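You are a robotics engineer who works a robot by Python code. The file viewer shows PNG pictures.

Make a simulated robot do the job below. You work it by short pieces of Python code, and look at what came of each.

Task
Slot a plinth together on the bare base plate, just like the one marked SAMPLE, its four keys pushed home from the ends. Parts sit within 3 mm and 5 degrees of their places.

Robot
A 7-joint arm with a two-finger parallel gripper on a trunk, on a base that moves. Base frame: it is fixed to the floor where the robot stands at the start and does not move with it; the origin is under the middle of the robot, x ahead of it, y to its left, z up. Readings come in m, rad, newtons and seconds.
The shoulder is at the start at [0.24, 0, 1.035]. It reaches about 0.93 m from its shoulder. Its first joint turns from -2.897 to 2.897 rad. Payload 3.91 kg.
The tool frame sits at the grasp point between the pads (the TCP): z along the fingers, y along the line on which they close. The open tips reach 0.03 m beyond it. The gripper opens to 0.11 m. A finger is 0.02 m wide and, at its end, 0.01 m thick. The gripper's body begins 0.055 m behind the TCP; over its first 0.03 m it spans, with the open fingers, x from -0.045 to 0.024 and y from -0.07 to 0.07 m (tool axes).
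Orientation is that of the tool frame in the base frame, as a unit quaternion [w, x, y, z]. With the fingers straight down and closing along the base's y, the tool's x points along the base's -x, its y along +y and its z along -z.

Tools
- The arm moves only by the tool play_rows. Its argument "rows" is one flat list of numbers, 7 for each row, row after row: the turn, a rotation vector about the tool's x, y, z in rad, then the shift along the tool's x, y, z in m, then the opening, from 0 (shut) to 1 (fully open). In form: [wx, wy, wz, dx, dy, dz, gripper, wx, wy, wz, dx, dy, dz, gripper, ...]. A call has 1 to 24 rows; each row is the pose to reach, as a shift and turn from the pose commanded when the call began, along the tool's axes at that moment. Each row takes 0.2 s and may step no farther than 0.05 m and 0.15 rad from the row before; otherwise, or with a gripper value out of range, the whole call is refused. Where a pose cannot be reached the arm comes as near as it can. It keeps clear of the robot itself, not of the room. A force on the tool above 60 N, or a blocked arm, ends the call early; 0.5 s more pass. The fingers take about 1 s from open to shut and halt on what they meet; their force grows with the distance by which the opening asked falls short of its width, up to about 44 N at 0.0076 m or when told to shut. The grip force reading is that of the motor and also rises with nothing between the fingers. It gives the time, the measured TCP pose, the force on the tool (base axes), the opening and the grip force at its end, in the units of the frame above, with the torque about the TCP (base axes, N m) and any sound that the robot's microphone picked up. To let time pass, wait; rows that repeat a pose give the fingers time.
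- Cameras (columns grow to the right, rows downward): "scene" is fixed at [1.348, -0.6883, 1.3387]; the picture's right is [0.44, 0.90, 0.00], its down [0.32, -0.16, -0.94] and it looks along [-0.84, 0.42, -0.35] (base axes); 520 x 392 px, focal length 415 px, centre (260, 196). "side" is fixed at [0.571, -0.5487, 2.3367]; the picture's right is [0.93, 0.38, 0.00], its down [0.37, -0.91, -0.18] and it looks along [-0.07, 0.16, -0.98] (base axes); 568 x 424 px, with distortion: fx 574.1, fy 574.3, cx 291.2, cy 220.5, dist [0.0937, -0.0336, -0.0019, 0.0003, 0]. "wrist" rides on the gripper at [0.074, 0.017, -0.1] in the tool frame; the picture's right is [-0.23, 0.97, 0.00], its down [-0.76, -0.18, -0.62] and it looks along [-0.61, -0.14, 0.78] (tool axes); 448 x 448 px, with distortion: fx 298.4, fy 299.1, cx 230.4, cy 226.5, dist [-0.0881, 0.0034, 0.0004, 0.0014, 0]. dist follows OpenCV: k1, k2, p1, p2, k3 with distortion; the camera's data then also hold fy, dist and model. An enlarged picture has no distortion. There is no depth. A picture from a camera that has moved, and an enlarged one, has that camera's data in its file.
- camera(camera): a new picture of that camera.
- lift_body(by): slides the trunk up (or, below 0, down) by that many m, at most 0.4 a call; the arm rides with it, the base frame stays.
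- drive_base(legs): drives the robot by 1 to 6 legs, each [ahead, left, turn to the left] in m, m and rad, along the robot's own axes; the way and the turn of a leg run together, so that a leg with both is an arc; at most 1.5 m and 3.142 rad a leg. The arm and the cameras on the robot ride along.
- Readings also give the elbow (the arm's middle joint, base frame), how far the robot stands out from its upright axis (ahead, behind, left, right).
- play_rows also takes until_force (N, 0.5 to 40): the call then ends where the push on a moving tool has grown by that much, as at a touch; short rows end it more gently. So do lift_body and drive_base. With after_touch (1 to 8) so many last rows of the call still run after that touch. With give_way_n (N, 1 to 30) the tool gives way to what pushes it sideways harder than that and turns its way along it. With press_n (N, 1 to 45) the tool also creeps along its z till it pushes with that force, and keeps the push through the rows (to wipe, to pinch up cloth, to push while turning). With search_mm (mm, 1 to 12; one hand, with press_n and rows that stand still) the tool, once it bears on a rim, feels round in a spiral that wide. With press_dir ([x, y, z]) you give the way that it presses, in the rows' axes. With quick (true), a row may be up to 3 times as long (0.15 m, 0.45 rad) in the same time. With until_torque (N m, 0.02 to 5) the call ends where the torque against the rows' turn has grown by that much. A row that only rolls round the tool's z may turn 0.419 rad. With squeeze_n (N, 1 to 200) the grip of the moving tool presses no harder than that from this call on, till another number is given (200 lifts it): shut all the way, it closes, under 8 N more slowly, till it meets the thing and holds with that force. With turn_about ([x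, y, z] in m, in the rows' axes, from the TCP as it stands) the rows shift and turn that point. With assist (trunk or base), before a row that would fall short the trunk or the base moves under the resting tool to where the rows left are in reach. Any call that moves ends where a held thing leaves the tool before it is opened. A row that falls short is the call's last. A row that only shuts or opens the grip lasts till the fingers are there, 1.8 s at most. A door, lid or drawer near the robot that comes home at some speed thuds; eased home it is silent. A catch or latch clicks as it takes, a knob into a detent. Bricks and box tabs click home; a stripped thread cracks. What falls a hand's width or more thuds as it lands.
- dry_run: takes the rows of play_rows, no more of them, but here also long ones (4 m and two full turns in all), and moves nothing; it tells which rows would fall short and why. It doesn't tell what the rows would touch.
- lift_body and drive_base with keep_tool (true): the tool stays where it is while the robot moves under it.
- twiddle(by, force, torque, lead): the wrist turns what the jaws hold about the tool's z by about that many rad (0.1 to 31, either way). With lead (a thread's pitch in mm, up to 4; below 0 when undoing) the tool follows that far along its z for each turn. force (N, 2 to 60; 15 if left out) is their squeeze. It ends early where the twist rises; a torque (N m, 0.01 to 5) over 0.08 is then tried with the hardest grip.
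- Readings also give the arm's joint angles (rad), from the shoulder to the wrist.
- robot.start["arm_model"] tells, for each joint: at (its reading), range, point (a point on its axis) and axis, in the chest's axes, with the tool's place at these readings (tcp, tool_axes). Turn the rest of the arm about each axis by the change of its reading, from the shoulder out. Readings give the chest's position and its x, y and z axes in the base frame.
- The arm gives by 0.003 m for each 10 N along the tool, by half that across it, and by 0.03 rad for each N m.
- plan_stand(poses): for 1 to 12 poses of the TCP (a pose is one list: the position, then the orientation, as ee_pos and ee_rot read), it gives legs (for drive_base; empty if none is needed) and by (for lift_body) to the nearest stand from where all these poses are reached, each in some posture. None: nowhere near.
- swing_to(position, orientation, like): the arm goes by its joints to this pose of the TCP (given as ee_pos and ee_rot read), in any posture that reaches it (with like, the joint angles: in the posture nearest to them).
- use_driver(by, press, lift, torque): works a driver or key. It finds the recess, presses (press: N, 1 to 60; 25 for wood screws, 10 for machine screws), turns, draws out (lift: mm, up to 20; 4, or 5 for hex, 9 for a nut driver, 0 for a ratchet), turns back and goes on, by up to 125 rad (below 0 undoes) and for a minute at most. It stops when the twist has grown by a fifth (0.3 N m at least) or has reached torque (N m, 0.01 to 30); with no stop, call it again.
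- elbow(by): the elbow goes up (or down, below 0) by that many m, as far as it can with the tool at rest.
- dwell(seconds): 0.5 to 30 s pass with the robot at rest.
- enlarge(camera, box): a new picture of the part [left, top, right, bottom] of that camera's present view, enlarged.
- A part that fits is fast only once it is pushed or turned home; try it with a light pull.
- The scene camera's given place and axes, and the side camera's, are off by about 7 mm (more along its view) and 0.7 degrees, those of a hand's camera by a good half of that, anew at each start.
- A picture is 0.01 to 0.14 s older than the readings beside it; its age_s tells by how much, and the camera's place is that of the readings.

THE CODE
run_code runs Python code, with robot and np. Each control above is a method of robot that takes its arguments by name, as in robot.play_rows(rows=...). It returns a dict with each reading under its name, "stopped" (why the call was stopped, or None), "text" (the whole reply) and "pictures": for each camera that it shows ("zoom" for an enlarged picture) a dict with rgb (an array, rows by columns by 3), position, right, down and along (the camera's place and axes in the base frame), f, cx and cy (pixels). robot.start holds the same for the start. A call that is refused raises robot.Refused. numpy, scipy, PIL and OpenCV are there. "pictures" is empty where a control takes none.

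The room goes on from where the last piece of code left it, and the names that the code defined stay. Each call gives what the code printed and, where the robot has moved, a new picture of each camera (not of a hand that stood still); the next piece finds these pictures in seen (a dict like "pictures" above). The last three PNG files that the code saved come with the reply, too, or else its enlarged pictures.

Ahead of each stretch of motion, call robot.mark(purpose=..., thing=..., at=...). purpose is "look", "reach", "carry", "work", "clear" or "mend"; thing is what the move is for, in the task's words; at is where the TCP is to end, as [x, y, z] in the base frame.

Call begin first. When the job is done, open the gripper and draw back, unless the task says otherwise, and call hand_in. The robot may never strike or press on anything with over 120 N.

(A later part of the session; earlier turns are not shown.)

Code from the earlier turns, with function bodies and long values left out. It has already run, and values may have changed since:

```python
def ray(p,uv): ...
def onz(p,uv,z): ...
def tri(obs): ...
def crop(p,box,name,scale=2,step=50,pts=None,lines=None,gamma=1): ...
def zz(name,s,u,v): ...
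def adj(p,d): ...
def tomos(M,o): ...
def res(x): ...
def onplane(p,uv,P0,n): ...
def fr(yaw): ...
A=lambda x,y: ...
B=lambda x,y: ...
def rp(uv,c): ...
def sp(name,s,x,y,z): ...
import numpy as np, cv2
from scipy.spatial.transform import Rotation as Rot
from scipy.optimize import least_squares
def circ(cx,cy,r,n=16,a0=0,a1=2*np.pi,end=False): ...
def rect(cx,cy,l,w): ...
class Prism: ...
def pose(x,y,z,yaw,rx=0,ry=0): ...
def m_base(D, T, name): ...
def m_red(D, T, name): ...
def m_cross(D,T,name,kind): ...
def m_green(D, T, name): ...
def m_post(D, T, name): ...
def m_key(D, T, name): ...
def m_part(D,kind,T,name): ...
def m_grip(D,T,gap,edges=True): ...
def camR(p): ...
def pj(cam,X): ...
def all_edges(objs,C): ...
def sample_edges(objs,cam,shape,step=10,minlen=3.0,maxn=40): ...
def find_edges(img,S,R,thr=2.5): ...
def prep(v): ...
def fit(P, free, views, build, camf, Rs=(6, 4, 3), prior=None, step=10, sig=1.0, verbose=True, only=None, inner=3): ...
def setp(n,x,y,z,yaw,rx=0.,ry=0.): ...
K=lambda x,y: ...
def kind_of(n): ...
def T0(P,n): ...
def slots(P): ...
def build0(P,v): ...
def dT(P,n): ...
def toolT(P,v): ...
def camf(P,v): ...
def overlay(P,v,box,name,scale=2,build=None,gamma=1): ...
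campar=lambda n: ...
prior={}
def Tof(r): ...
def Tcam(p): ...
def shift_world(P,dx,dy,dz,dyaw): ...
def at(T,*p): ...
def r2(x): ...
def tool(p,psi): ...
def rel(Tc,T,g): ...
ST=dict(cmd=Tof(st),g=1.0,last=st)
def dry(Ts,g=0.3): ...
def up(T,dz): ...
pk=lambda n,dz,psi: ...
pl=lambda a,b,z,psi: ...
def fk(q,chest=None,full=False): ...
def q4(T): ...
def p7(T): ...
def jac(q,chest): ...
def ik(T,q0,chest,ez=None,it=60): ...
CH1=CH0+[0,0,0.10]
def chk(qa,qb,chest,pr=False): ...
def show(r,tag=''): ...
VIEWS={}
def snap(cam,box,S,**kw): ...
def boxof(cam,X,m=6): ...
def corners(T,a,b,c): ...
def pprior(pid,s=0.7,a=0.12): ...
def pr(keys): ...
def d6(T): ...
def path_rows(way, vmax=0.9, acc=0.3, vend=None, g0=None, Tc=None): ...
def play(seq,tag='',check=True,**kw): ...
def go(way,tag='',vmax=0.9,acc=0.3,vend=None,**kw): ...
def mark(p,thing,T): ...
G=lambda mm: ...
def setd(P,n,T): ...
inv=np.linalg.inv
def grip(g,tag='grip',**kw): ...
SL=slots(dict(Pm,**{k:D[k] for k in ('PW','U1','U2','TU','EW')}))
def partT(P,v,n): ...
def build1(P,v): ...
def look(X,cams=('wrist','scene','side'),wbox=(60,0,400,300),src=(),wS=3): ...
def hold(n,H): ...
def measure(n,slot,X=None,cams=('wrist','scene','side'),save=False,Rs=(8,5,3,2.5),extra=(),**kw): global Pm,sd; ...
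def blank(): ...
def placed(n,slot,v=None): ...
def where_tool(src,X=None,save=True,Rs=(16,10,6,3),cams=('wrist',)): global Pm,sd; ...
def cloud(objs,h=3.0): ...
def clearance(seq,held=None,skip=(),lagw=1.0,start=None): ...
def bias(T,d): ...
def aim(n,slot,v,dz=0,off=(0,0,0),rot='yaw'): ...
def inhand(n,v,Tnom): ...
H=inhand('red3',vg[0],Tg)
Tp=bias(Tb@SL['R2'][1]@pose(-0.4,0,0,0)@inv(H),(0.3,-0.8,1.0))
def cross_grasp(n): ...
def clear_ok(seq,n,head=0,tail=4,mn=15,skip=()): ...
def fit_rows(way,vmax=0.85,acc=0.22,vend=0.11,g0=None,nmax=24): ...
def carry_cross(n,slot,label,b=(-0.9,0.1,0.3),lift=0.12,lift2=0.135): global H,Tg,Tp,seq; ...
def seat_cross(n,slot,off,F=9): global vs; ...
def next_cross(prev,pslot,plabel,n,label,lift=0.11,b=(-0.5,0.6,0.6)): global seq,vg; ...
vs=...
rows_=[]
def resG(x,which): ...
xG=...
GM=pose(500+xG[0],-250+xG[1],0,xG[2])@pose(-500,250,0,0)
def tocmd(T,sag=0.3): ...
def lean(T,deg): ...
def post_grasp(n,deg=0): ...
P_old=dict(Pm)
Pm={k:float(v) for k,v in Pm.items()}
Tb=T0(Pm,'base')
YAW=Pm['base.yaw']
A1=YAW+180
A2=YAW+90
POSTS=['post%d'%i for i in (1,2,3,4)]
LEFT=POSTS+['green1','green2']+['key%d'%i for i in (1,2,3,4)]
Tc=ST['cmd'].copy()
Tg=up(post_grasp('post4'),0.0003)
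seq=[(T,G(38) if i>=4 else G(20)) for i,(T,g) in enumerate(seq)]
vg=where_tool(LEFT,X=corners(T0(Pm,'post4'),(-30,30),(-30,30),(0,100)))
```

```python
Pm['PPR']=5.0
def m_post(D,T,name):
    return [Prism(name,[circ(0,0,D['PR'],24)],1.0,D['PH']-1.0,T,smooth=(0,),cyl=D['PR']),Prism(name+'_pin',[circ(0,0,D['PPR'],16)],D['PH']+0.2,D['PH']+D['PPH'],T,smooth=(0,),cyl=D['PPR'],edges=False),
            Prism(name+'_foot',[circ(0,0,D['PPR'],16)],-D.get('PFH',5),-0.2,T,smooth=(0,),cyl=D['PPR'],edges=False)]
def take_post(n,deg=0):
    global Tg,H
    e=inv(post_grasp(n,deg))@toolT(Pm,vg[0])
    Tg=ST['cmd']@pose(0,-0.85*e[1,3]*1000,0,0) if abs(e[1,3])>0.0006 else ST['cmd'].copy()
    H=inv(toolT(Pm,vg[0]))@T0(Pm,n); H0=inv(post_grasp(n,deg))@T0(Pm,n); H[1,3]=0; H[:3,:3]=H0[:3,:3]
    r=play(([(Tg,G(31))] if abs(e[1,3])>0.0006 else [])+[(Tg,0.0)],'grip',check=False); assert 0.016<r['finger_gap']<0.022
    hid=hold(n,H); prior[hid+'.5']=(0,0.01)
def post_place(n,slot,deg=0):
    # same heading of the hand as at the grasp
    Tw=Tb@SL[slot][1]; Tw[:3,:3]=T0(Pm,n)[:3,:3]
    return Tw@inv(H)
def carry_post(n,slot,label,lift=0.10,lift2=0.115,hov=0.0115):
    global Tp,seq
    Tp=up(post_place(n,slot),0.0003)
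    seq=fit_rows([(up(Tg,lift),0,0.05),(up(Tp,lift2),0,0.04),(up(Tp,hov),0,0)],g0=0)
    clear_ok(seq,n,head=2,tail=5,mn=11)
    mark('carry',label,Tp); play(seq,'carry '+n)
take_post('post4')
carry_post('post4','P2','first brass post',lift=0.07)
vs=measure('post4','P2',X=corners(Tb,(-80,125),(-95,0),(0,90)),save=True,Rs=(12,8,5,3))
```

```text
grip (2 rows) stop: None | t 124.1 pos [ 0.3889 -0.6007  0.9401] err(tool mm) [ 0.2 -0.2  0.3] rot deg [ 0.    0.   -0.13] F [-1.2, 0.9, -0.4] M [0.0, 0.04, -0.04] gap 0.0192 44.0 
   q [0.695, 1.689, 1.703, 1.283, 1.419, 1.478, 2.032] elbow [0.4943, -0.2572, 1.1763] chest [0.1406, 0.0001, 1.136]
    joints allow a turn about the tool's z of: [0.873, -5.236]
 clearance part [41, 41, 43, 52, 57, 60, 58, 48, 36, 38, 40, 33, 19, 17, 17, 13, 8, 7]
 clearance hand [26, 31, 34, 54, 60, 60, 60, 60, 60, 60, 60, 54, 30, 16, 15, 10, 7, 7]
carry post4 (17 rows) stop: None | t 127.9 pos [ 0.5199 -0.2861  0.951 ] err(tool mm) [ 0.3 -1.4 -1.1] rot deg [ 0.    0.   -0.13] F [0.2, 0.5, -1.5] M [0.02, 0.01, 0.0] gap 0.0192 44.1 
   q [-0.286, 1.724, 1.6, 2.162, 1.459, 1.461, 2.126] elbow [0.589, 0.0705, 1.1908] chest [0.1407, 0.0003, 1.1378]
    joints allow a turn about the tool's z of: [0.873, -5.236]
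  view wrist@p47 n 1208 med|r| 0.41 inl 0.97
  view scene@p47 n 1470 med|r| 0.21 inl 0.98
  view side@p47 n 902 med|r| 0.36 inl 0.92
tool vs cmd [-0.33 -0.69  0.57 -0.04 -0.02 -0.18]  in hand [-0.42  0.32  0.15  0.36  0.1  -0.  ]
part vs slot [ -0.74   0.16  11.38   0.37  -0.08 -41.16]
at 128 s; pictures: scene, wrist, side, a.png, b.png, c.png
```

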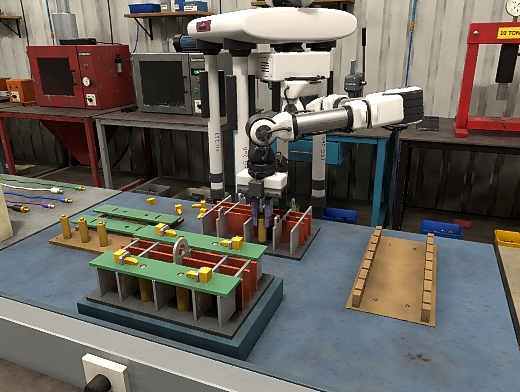

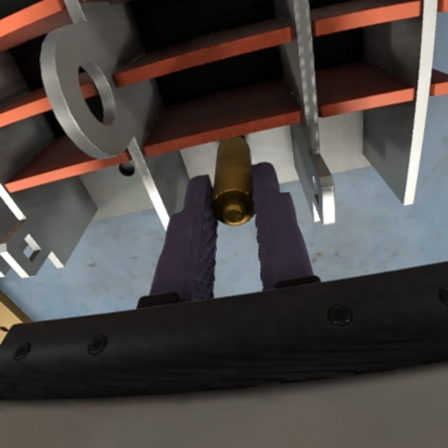

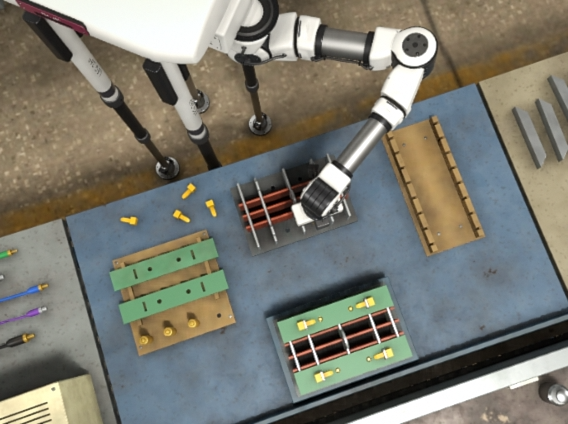

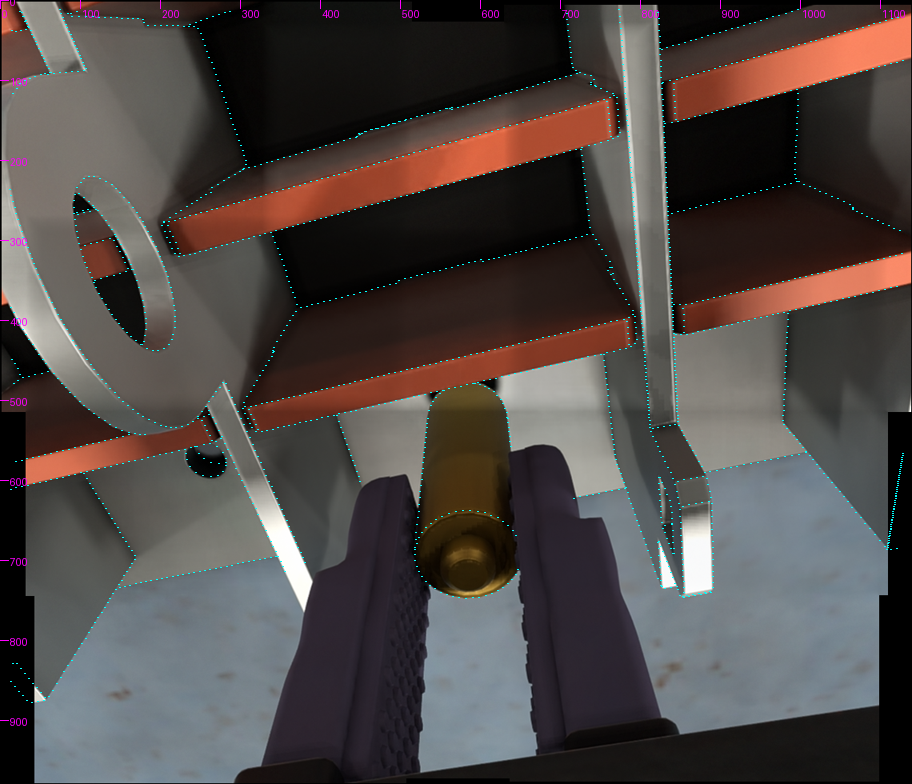

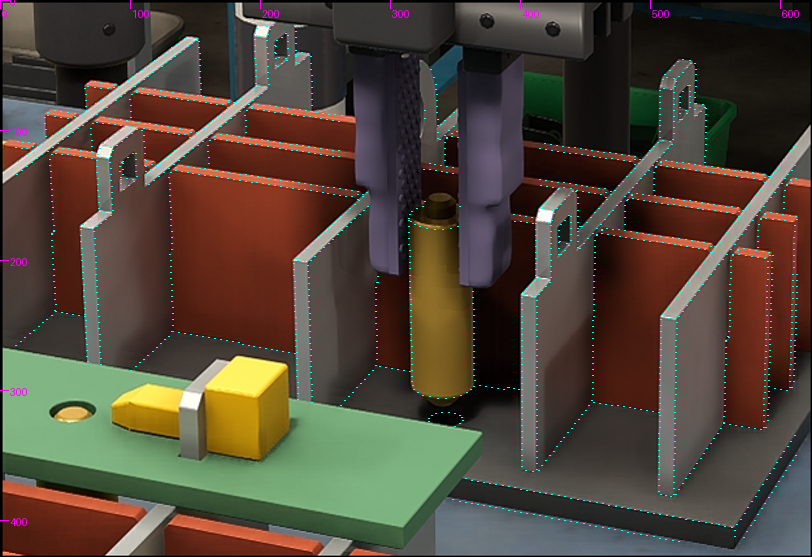

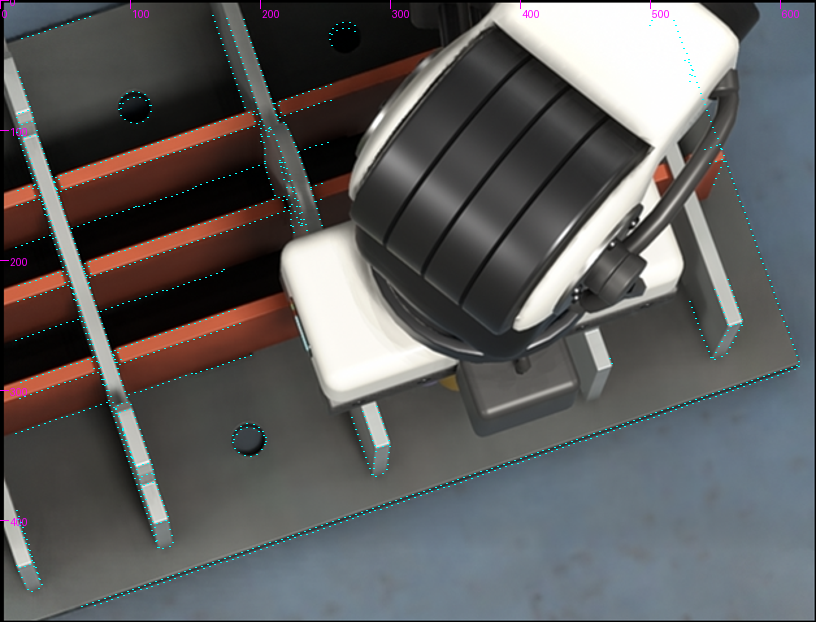

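```python
def seat_post(n,slot,off=(0,0,0),X=None,cams=('wrist','scene')):
    global vs
    T1=aim(n,slot,vs[0],0.0,off=off,rot=False)
    seq=[(up(T1,d*1e-3),0) for d in (10,8.3,6.5,4.5,2.3,0.2,-1.2)]
    r=play(seq,'seat '+n,until_force=6)
    t=Tb@SL[slot][1]
    vs=measure(n,slot,X=corners(t,(-60,60),(-35,35),(0,90)),cams=cams,Rs=(14,8,5,3),save=False)
    overlay(Pm,vs[0],None,'a.png',0.7,build=build1); overlay(Pm,vs[1],None,'b.png',1.5,build=build1)
seat_post('post4','P2',(-0.1,0,0))
```

```text
seat post4 (7 rows) stop: None | t 129.7 pos [ 0.5216 -0.2849  0.9383] err(tool mm) [ 0.2  0.1 -1. ] rot deg [ 0.21 -0.09  0.02] F [-0.1, -0.4, 3.3] M [-0.01, 0.02, -0.01] gap 0.0192 44.3 
   q [-0.29, 1.709, 1.625, 2.162, 1.485, 1.445, 2.129] elbow [0.5928, 0.0691, 1.1856] chest [0.1404, 0.0003, 1.138]
    joints allow a turn about the tool's z of: [0.873, -5.236]
  view wrist@p48 n 1156 med|r| 0.44 inl 0.96
  view scene@p48 n 1108 med|r| 0.22 inl 0.98
tool vs cmd [-0.06  0.3  -0.66  0.25 -0.09 -0.16]  in hand [-0.37  0.29  0.2   0.26  0.   -0.  ]
part vs slot [  0.54   0.13   0.08   0.08   0.11 -41.18]
at 130 s; pictures: scene, wrist, side, a.png, b.png
```

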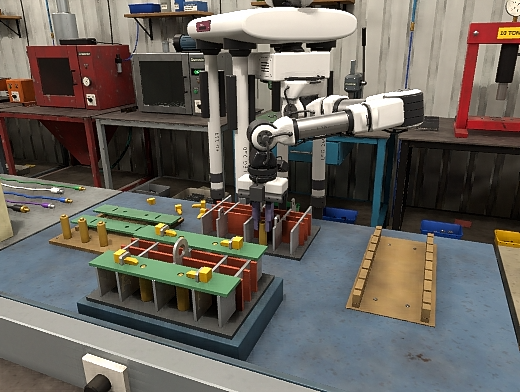

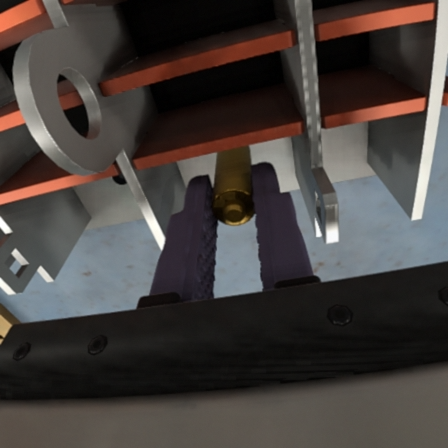

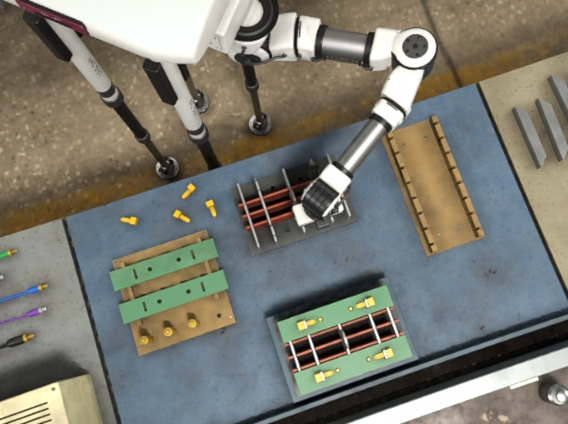

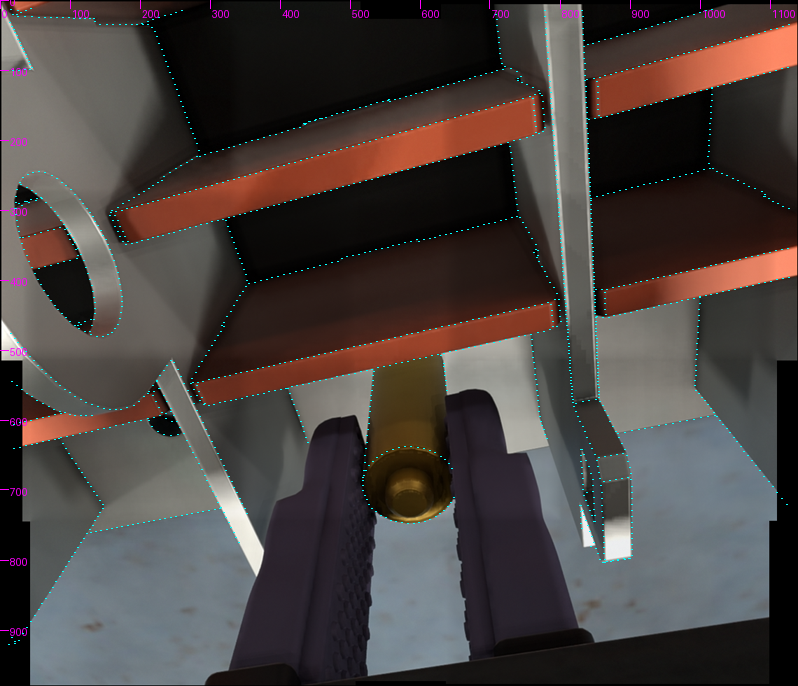

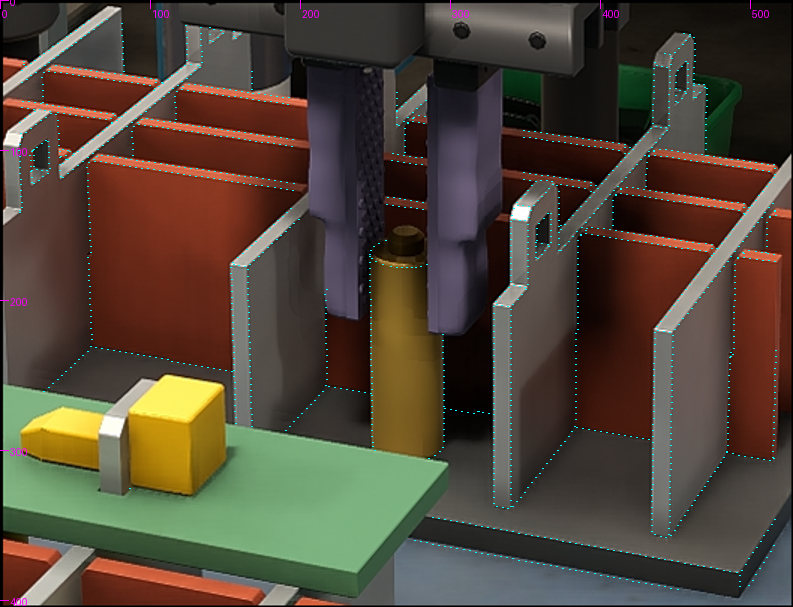

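```python
def next_post(prev,pslot,plabel,n,label,deg=0,lift=0.085,b=(0.4,-0.7,0.3)):
    global vg,seq
    placed(prev,pslot,vs[0])
    Tc=ST['cmd'].copy(); Tg=bias(post_grasp(n,deg),b)
    seq=fit_rows([(up(Tc,lift),G(26),0.03),(up(Tg,0.065),G(38),0.03),(Tg,G(38),0)],vmax=0.85,acc=0.25,vend=0.13,g0=G(26))
    seq=[(T,G(38) if i>=4 else G(26)) for i,(T,g) in enumerate(seq)]
    clear_ok(seq,None,head=4,tail=5,mn=12)
    mark('clear',plabel,up(Tc,0.06))
    grip(G(26),'open')
    mark('reach',label,Tg)
    play(seq,'to '+n)
    vg=where_tool(LEFT)
    print('tool vs ideal',d6(inv(post_grasp(n,deg))@toolT(Pm,vg[0])))
next_post('post4','P2','first brass post','post3','second brass post')
```

```text
clearance hand [0, 0, 5, 16, 45, 42, 43, 50, 60, 60, 60, 55, 42, 31, 18, 9, 9, 9, 9]
open (1 rows) stop: None | t 130.9 pos [ 0.5214 -0.2851  0.9382] err(tool mm) [ 0.2 -0.2 -0.9] rot deg [ 0.   -0.   -0.13] F [-0.1, -0.2, 0.3] M [-0.04, 0.04, 0.01] gap 0.0257 0.1 
   q [-0.286, 1.71, 1.625, 2.162, 1.485, 1.447, 2.126] elbow [0.5936, 0.0683, 1.1856] chest [0.1406, 0.0003, 1.1378]
    mean force: [-0.17, -0.26, 0.18] / joints allow a turn about the tool's z of: [0.873, -5.236]
to post3 (18 rows) stop: None | t 134.8 pos [ 0.3446 -0.6402  0.9395] err(tool mm) [-0.   0.9  0.9] rot deg [ 0.    0.   -0.13] F [-0.9, 0.1, 0.0] M [0.0, 0.03, -0.02] gap 0.0379 0.1 
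   q [0.859, 1.669, 1.703, 1.115, 1.426, 1.494, 2.032] elbow [0.4479, -0.2961, 1.1647] chest [0.1406, 0.0003, 1.1378]
    joints allow a turn about the tool's z of: [0.873, -5.061]
  view wrist@p50 n 242 med|r| 0.42 inl 0.89
tool vs cmd [ 0.11  0.21  2.03  0.02 -0.1  -0.13]
tool vs ideal [-0.29  0.91  1.73  0.02 -0.1  -0.13]
at 135 s; pictures: scene, wrist, side, a.png
```

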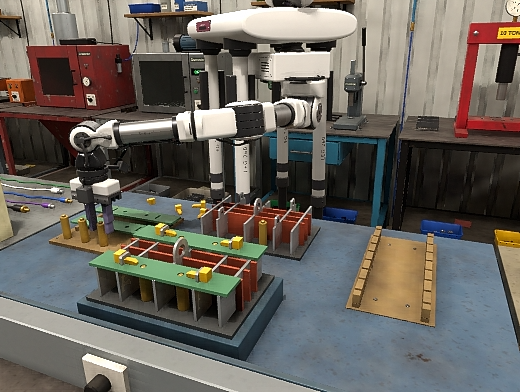

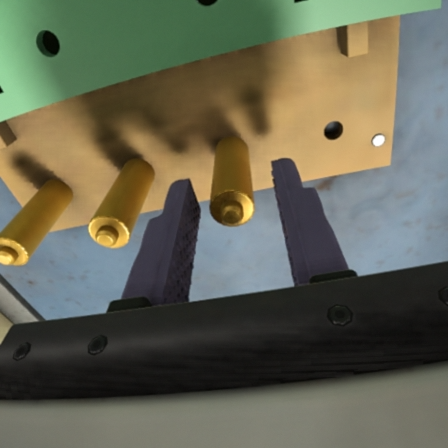

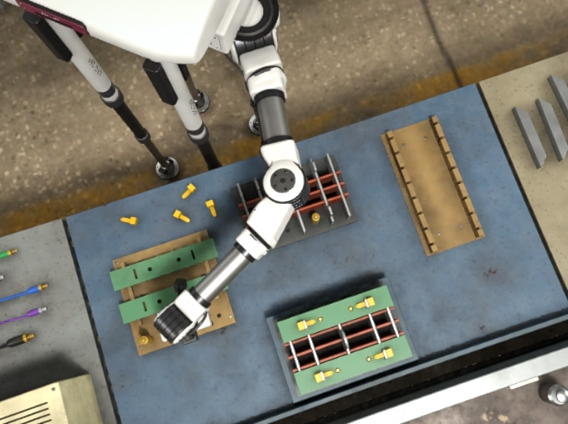

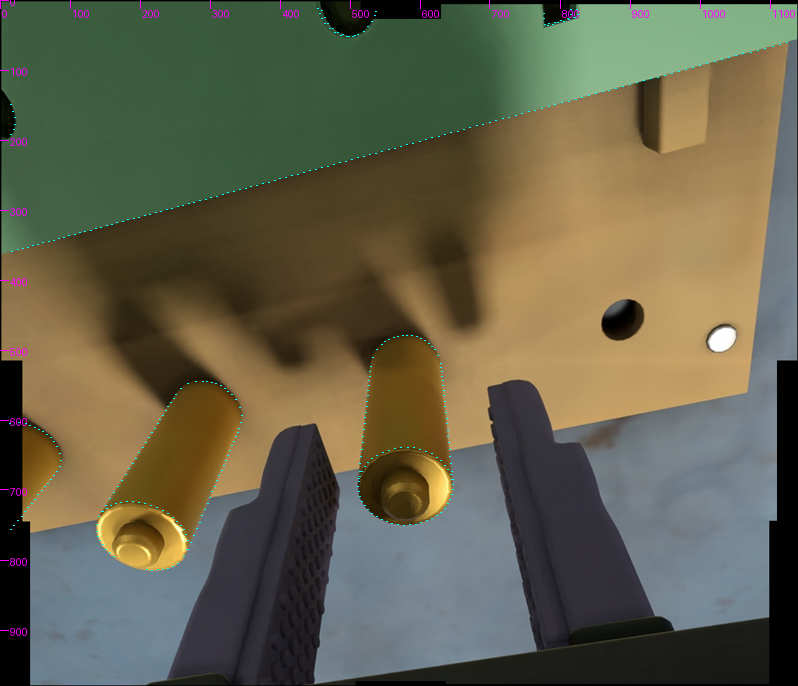

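```python
def take_post(n,deg=0):
    global Tg,H
    e=inv(post_grasp(n,deg))@toolT(Pm,vg[0]); big=abs(e[1,3])>0.001
    Tg=ST['cmd']@pose(0,-0.6*e[1,3]*1000,0,0) if big else ST['cmd'].copy()
    H=inv(toolT(Pm,vg[0]))@T0(Pm,n); H0=inv(post_grasp(n,deg))@T0(Pm,n); H[1,3]=0; H[:3,:3]=H0[:3,:3]
    r=play(([(Tg,G(31))] if big else [])+[(Tg,0.0)],'grip',check=False); assert 0.016<r['finger_gap']<0.022
    hid=hold(n,H); prior[hid+'.5']=(0,0.01)
take_post('post3')
carry_post('post3','P3','second brass post',lift=0.07)
vs=measure('post3','P3',X=corners(Tb,(-125,80),(-95,0),(0,90)),cams=('wrist','scene'),save=True,Rs=(12,8,5,3))
```

```text
grip (1 rows) stop: None | t 135.8 pos [ 0.3446 -0.6402  0.9396] err(tool mm) [-0.   0.9  0.8] rot deg [ 0.    0.   -0.13] F [0.2, -1.6, -0.1] M [0.02, 0.01, -0.03] gap 0.0189 43.6 
   q [0.857, 1.669, 1.703, 1.115, 1.426, 1.492, 2.032] elbow [0.4479, -0.2961, 1.1647] chest [0.1406, 0.0003, 1.1378]
    mean force: [-0.24, -0.32, 0.02] / joints allow a turn about the tool's z of: [0.873, -5.061]
 clearance part [40, 41, 42, 51, 58, 59, 60, 59, 40, 25, 18, 19, 18, 17, 17, 13, 8, 7]
 clearance hand [26, 31, 34, 52, 60, 60, 60, 60, 60, 60, 60, 46, 26, 15, 15, 9, 7, 7]
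carry post3 (17 rows) stop: None | t 139.6 pos [ 0.4661 -0.3356  0.9476] err(tool mm) [-0.4  0.5  0.6] rot deg [ 0.01 -0.26 -0.13] F [0.4, 0.2, -2.1] M [0.01, 0.02, 0.02] gap 0.0189 44.0 
   q [-0.098, 1.731, 1.614, 2.152, 1.461, 1.445, 1.948] elbow [0.5981, 0.0003, 1.1955] chest [0.14, -0.0012, 1.1369]
    joints allow a turn about the tool's z of: [1.047, -5.061]
  view wrist@p52 n 1197 med|r| 0.42 inl 0.96
  view scene@p52 n 1145 med|r| 0.22 inl 0.98
tool vs cmd [-0.37  0.57  0.91  0.01 -0.18 -0.17]  in hand [-0.31 -0.03 -0.27  0.39  0.48 -0.  ]
part vs slot [  0.3   -0.41  10.62   0.37   0.27 -41.16]
at 140 s; pictures: scene, wrist, side, a.png, b.png
```

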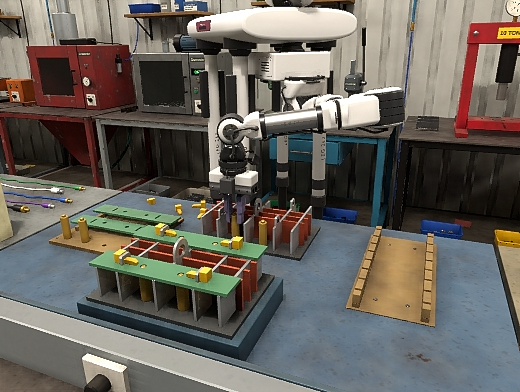

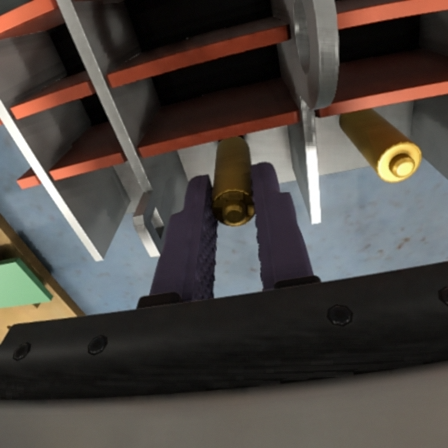

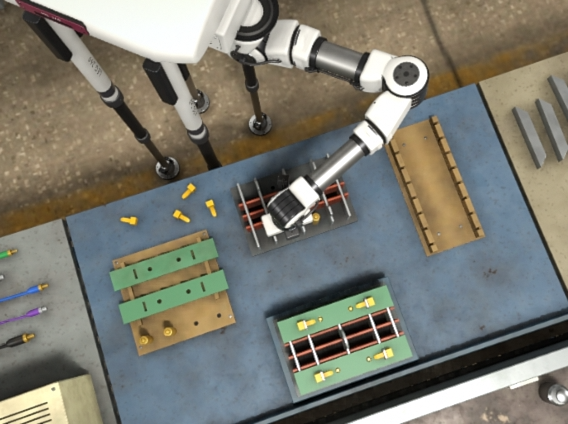

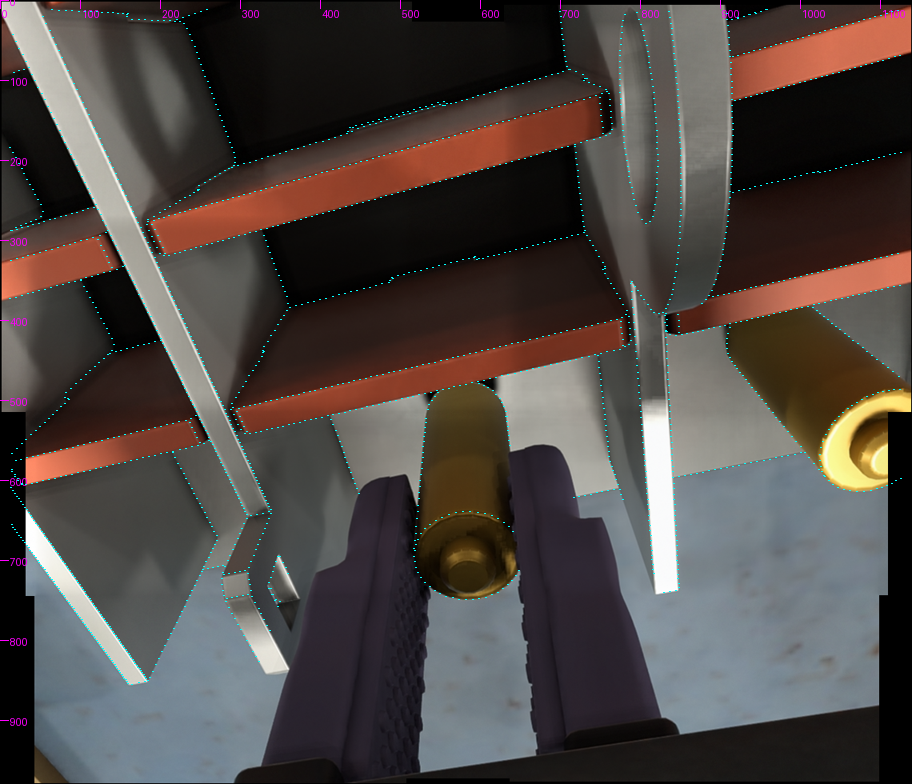

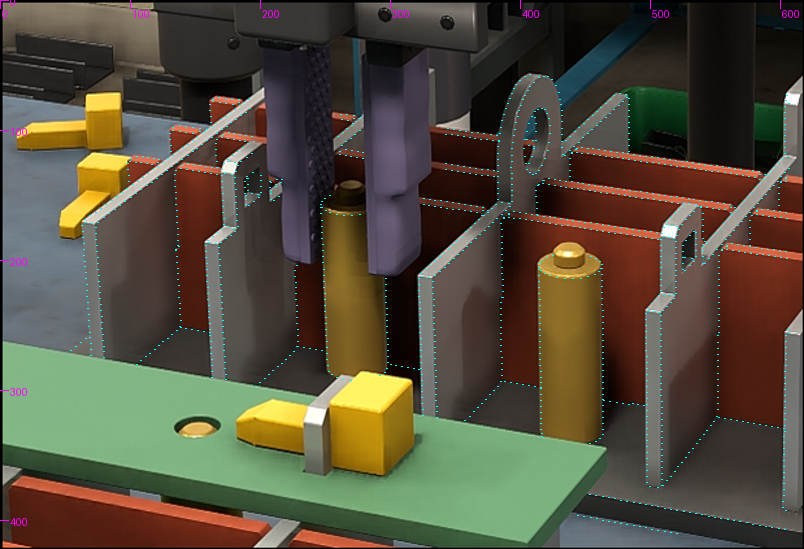

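```python
seat_post('post3','P3',(0.1,-0.2,0))
```

```text
seat post3 (7 rows) stop: None | t 141.1 pos [ 0.4641 -0.3349  0.9376] err(tool mm) [ 1.2 -0.3 -1.2] rot deg [-0.15 -0.06 -0.13] F [1.1, 1.3, 3.0] M [0.1, -0.11, 0.0] gap 0.0189 44.3 
   q [-0.093, 1.721, 1.637, 2.154, 1.484, 1.435, 1.941] elbow [0.5968, -0.0022, 1.1868] chest [0.1399, -0.0011, 1.137]
    joints allow a turn about the tool's z of: [1.047, -5.061]
  view wrist@p53 n 1163 med|r| 0.42 inl 0.96
  view scene@p53 n 863 med|r| 0.21 inl 0.99
tool vs cmd [ 0.11  0.21 -0.47 -0.07 -0.14 -0.18]  in hand [-0.21 -0.12  0.25 -0.14  0.13  0.  ]
part vs slot [ -0.14   0.19   0.7   -0.2    0.06 -41.16]
at 141 s; pictures: scene, wrist, side, a.png, b.png
```

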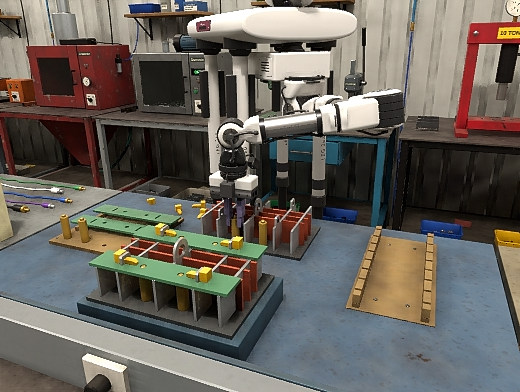

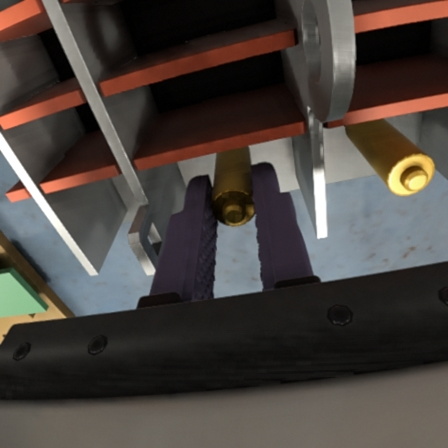

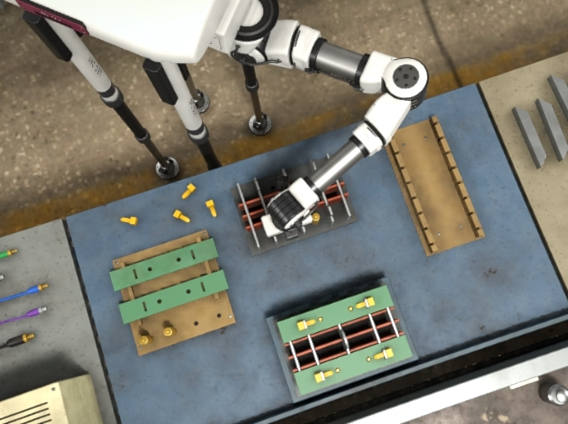

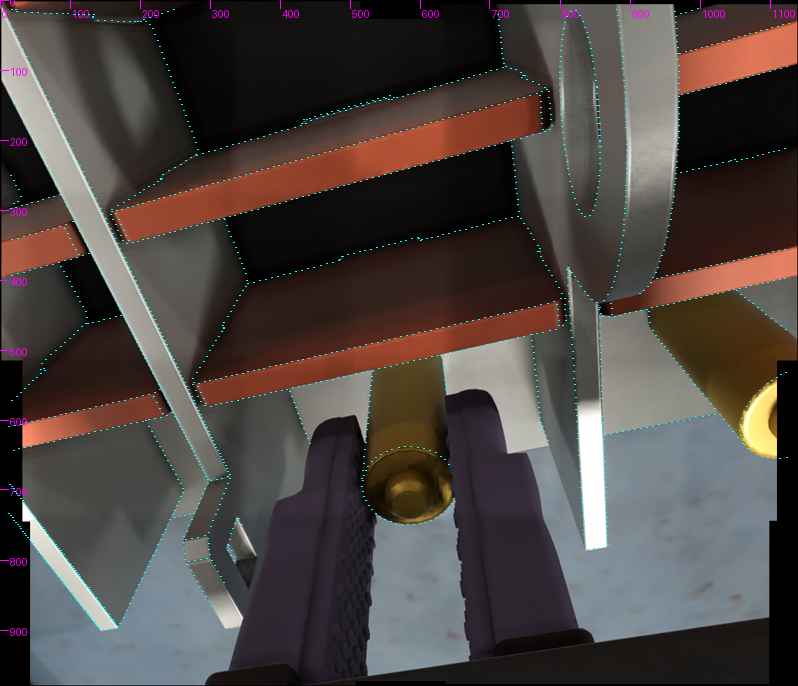

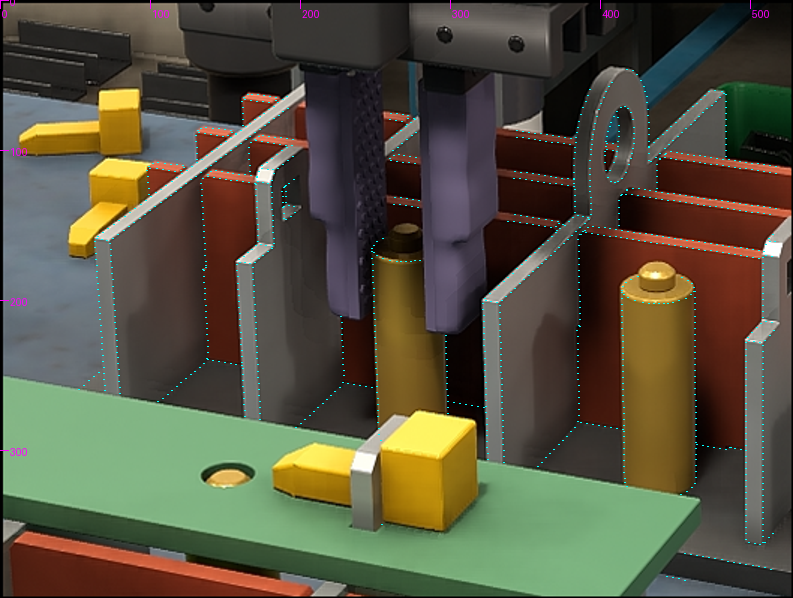

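```python
def post_grasp(n,deg=0):
    T=lean(tool(at(T0(Pm,n),0,0,52),A1 if deg else A2),deg); return T@pose(0,0,-20,0)
c0=up(ST['cmd'],0.1)
def plc(n,slot,deg):
    Tw=Tb@SL[slot][1]; Tw[:3,:3]=T0(Pm,n)[:3,:3]; return Tw@inv(inv(post_grasp(n,deg))@T0(Pm,n))
T=post_grasp('post2'); U=plc('post2','P0',0)
print(dry([c0,up(T,0.07),T,up(T,0.08),up(U,0.12),up(U,0.02),U]))
for dg in (12,15):
    T=post_grasp('post1',dg); U=plc('post1','P1',dg); print(np.round(T[:3,2],2))
    print(dry([c0,up(T,0.07),T,up(T,0.08),up(U,0.12),up(U,0.02),U]))
    print(ik(T,np.array([1.06,1.62,1.67,0.85,1.47,1.53,0.5]),CH1,ez=1.17),ik(U,np.array([-0.3,1.62,1.67,2.4,1.47,1.53,0.3]),CH1,ez=1.2))
print(dry([c0,pl(0,60,170,A1),pl(0,60,120,A1),pl(0,60,90,A1),pl(-120,60,100,A1),pl(-85,60,100,A1),pl(85,60,100,A1)]))
```

```text
every row is in reach
[-0.16 -0.14 -0.98]
every row is in reach
(array([1.1167, 1.6896, 1.8444, 0.7995, 1.1818, 1.2824, 0.5621]), np.float64(2.083487092440974e-09), array([ 0.3663, -0.3373,  1.17  ])) (array([-0.3998,  1.7523,  1.6223,  2.5397,  1.4441,  1.1925,  0.3126]), np.float64(2.122651620825181e-10), array([0.5798, 0.1052, 1.2   ]))
[-0.2  -0.17 -0.97]
every row is in reach
(array([1.0724, 1.6881, 1.8286, 0.8603, 1.1749, 1.2299, 0.5533]), np.float64(2.8637744435245855e-10), array([ 0.381 , -0.3315,  1.17  ])) (array([-0.4385,  1.7533,  1.6331,  2.5395,  1.4238,  1.1392,  0.3627]), np.float64(1.883520738519643e-09), array([0.5754, 0.1183, 1.2   ]))
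every row is in reach
at 141 s; pictures: scene, wrist, side
```

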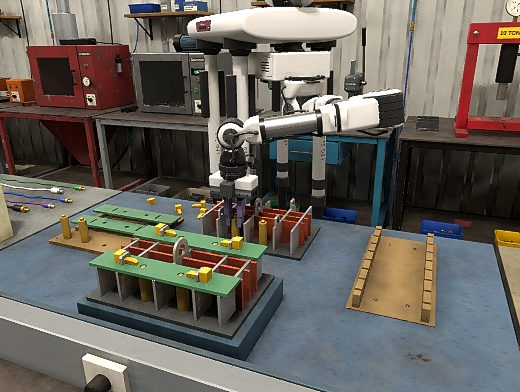

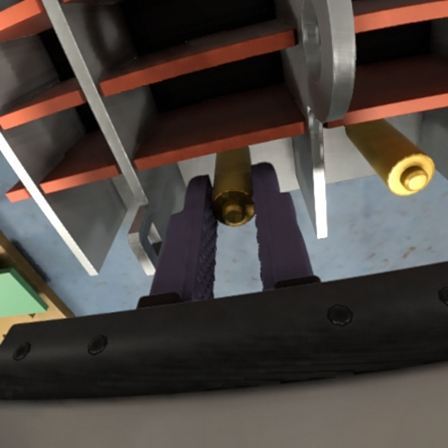

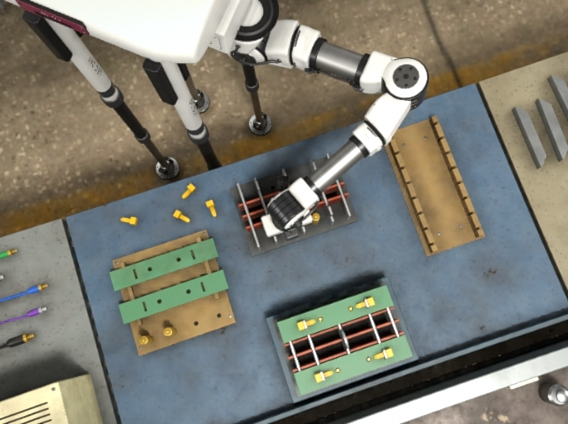

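```python
next_post('post3','P3','second brass post','post2','third brass post',b=(0.2,-0.3,1.0))
```

```text
clearance hand [0, 0, 4, 15, 36, 40, 55, 60, 60, 60, 60, 44, 33, 20, 10, 9, 9, 9]
open (1 rows) stop: None | t 142.3 pos [ 0.4639 -0.335   0.9375] err(tool mm) [ 1.2 -0.5 -1.1] rot deg [-0.15 -0.06 -0.13] F [-0.6, -0.2, 0.3] M [-0.01, 0.0, 0.01] gap 0.0257 0.2 
   q [-0.091, 1.721, 1.637, 2.154, 1.484, 1.433, 1.941] elbow [0.5968, -0.0022, 1.1868] chest [0.1399, -0.0012, 1.1369]
    mean force: [0.15, 0.17, -0.07] / joints allow a turn about the tool's z of: [1.047, -5.061]
to post2 (17 rows) stop: None | t 146.0 pos [ 0.2977 -0.6796  0.9403] err(tool mm) [0.9 0.1 0.8] rot deg [-0.09 -0.21 -0.24] F [-0.1, 0.4, 1.3] M [0.02, -0.02, -0.02] gap 0.0381 0.2 
   q [1.059, 1.648, 1.705, 0.866, 1.429, 1.518, 2.077] elbow [0.3871, -0.3301, 1.1595] chest [0.1399, -0.0012, 1.1369]
    joints allow a turn about the tool's z of: [0.873, -5.061]
  view wrist@p55 n 284 med|r| 0.55 inl 0.93
tool vs cmd [-0.37 -1.07  1.07  0.04 -0.23 -0.18]
tool vs ideal [-0.57 -0.77  0.07  0.04 -0.23 -0.18]
at 146 s; pictures: scene, wrist, side, a.png
```

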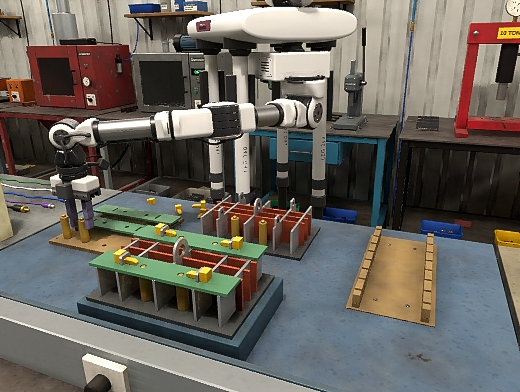

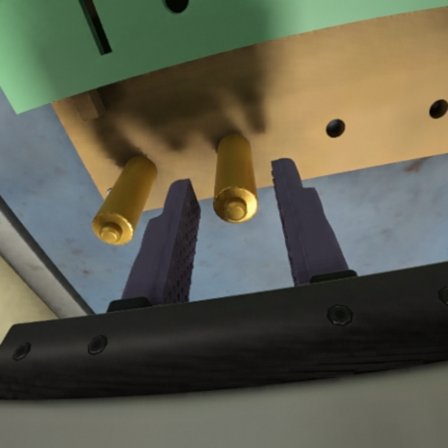

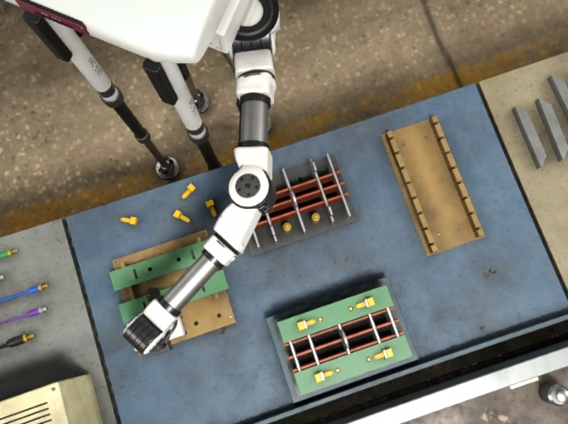

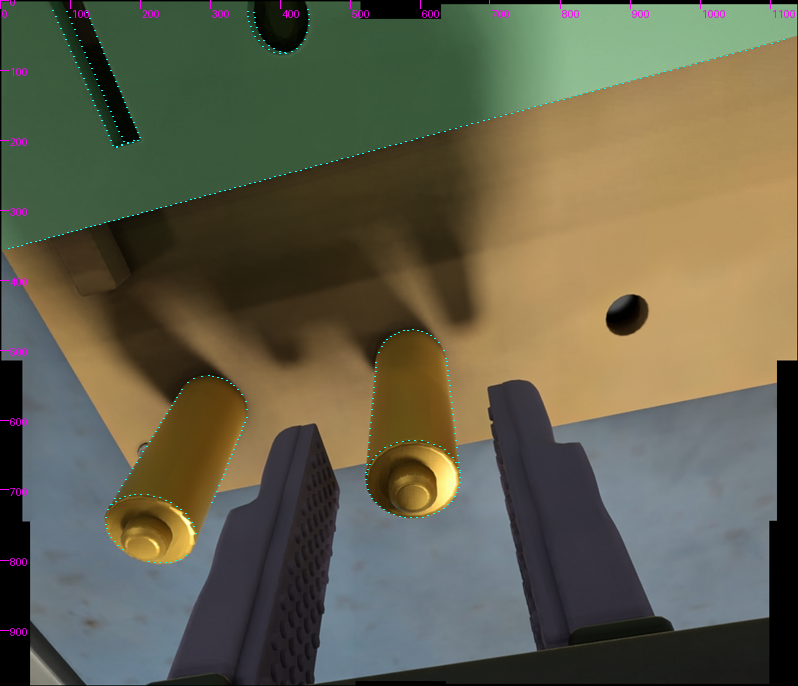

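```python
take_post('post2')
carry_post('post2','P1','third brass post',lift=0.065,lift2=0.135)
vs=measure('post2','P1',X=corners(Tb,(-125,80),(0,95),(0,90)),cams=('wrist','scene'),save=True,Rs=(12,8,5,3))
```

```text
grip (1 rows) stop: None | t 146.8 pos [ 0.2978 -0.6796  0.9404] err(tool mm) [0.9 0.2 0.7] rot deg [-0.09 -0.21 -0.24] F [0.2, 0.2, -0.2] M [0.04, 0.04, -0.02] gap 0.0188 44.3 
   q [1.058, 1.648, 1.705, 0.866, 1.429, 1.517, 2.077] elbow [0.3871, -0.3301, 1.1595] chest [0.1399, -0.0012, 1.1369]
    mean force: [-0.24, 0.4, 0.17] / joints allow a turn about the tool's z of: [0.873, -5.061]
 clearance part [40, 40, 42, 48, 50, 55, 60, 60, 60, 53, 49, 53, 40, 34, 26, 19, 17, 17, 13, 8, 7]
 clearance hand [26, 31, 34, 53, 60, 60, 60, 60, 60, 60, 60, 60, 60, 60, 53, 29, 16, 15, 10, 7, 7]
carry post2 (20 rows) stop: None | t 151.1 pos [ 0.3869 -0.2438  0.9496] err(tool mm) [1.2 1.2 0.3] rot deg [-0.09 -0.21 -0.24] F [-0.7, -0.3, -1.2] M [0.01, 0.02, 0.01] gap 0.019 43.8 
   q [-0.236, 1.705, 1.557, 2.527, 1.484, 1.47, 1.705] elbow [0.5945, 0.0462, 1.1888] chest [0.1396, 0.0005, 1.1376]
    joints allow a turn about the tool's z of: [1.222, -4.712]
  view wrist@p57 n 781 med|r| 0.36 inl 0.98
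  view scene@p57 n 1455 med|r| 0.21 inl 0.98
tool vs cmd [ 0.48  0.84  1.29 -0.08 -0.09 -0.22]  in hand [-0.13  0.59  0.56  0.78  0.04  0.  ]
part vs slot [  1.23   0.9   11.07   0.71  -0.35 -41.12]
at 151 s; pictures: scene, wrist, side, a.png, b.png
```

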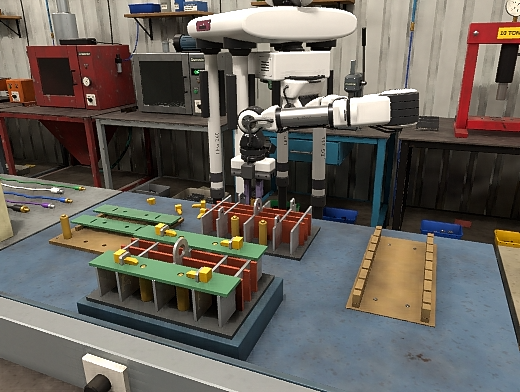

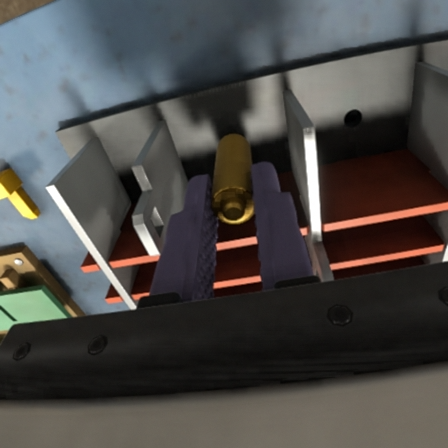

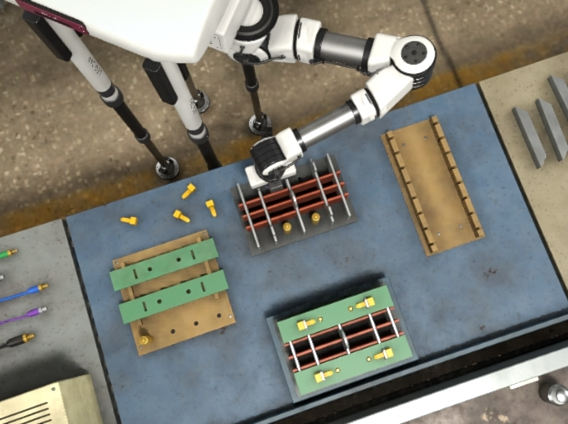

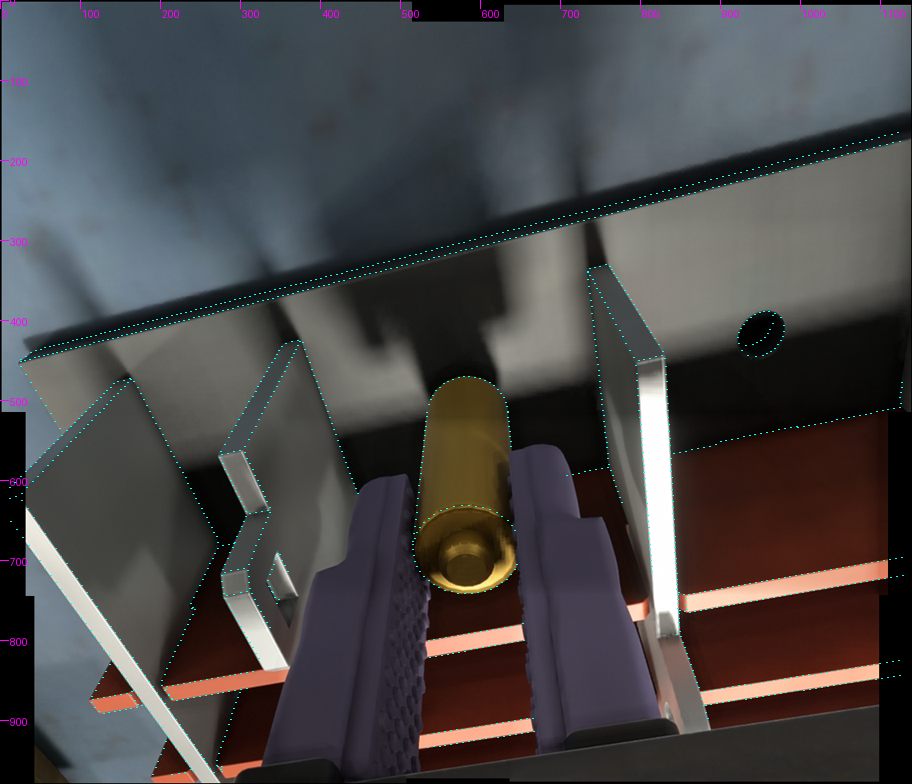

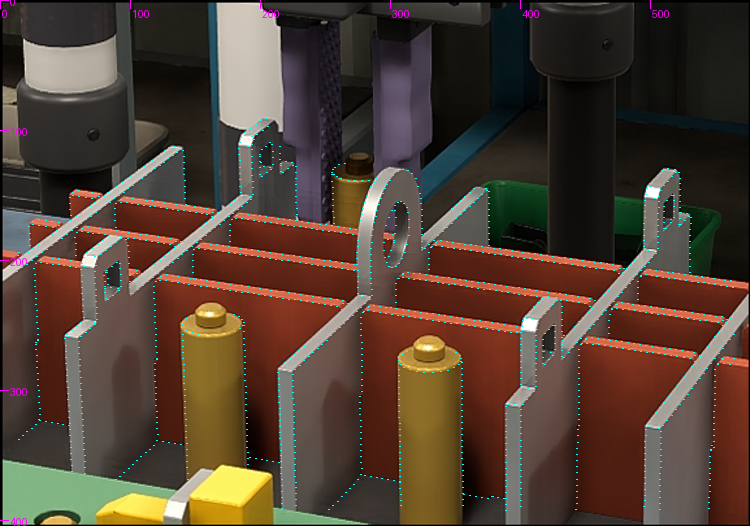

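```python
seat_post('post2','P1',(0.3,0.3,0))
```

```text
seat post2 (7 rows) stop: None | t 152.8 pos [ 0.386  -0.2464  0.9382] err(tool mm) [ 0.5 -0.3 -0.6] rot deg [-0.09 -0.21 -0.13] F [-0.1, 0.1, 4.1] M [0.05, 0.03, 0.0] gap 0.019 44.0 
   q [-0.225, 1.696, 1.592, 2.524, 1.517, 1.459, 1.698] elbow [0.594, 0.0443, 1.1836] chest [0.1394, 0.0007, 1.1377]
    joints allow a turn about the tool's z of: [1.222, -4.712]
  view wrist@p58 n 688 med|r| 0.45 inl 0.97
  view scene@p58 n 1281 med|r| 0.22 inl 0.98
tool vs cmd [ 0.39  0.11 -0.78 -0.13 -0.08 -0.17]  in hand [-0.07  0.42  0.12  0.86  0.13  0.  ]
part vs slot [ -0.44   0.05   0.44   0.84  -0.34 -41.17]
at 153 s; pictures: scene, wrist, side, a.png, b.png
```

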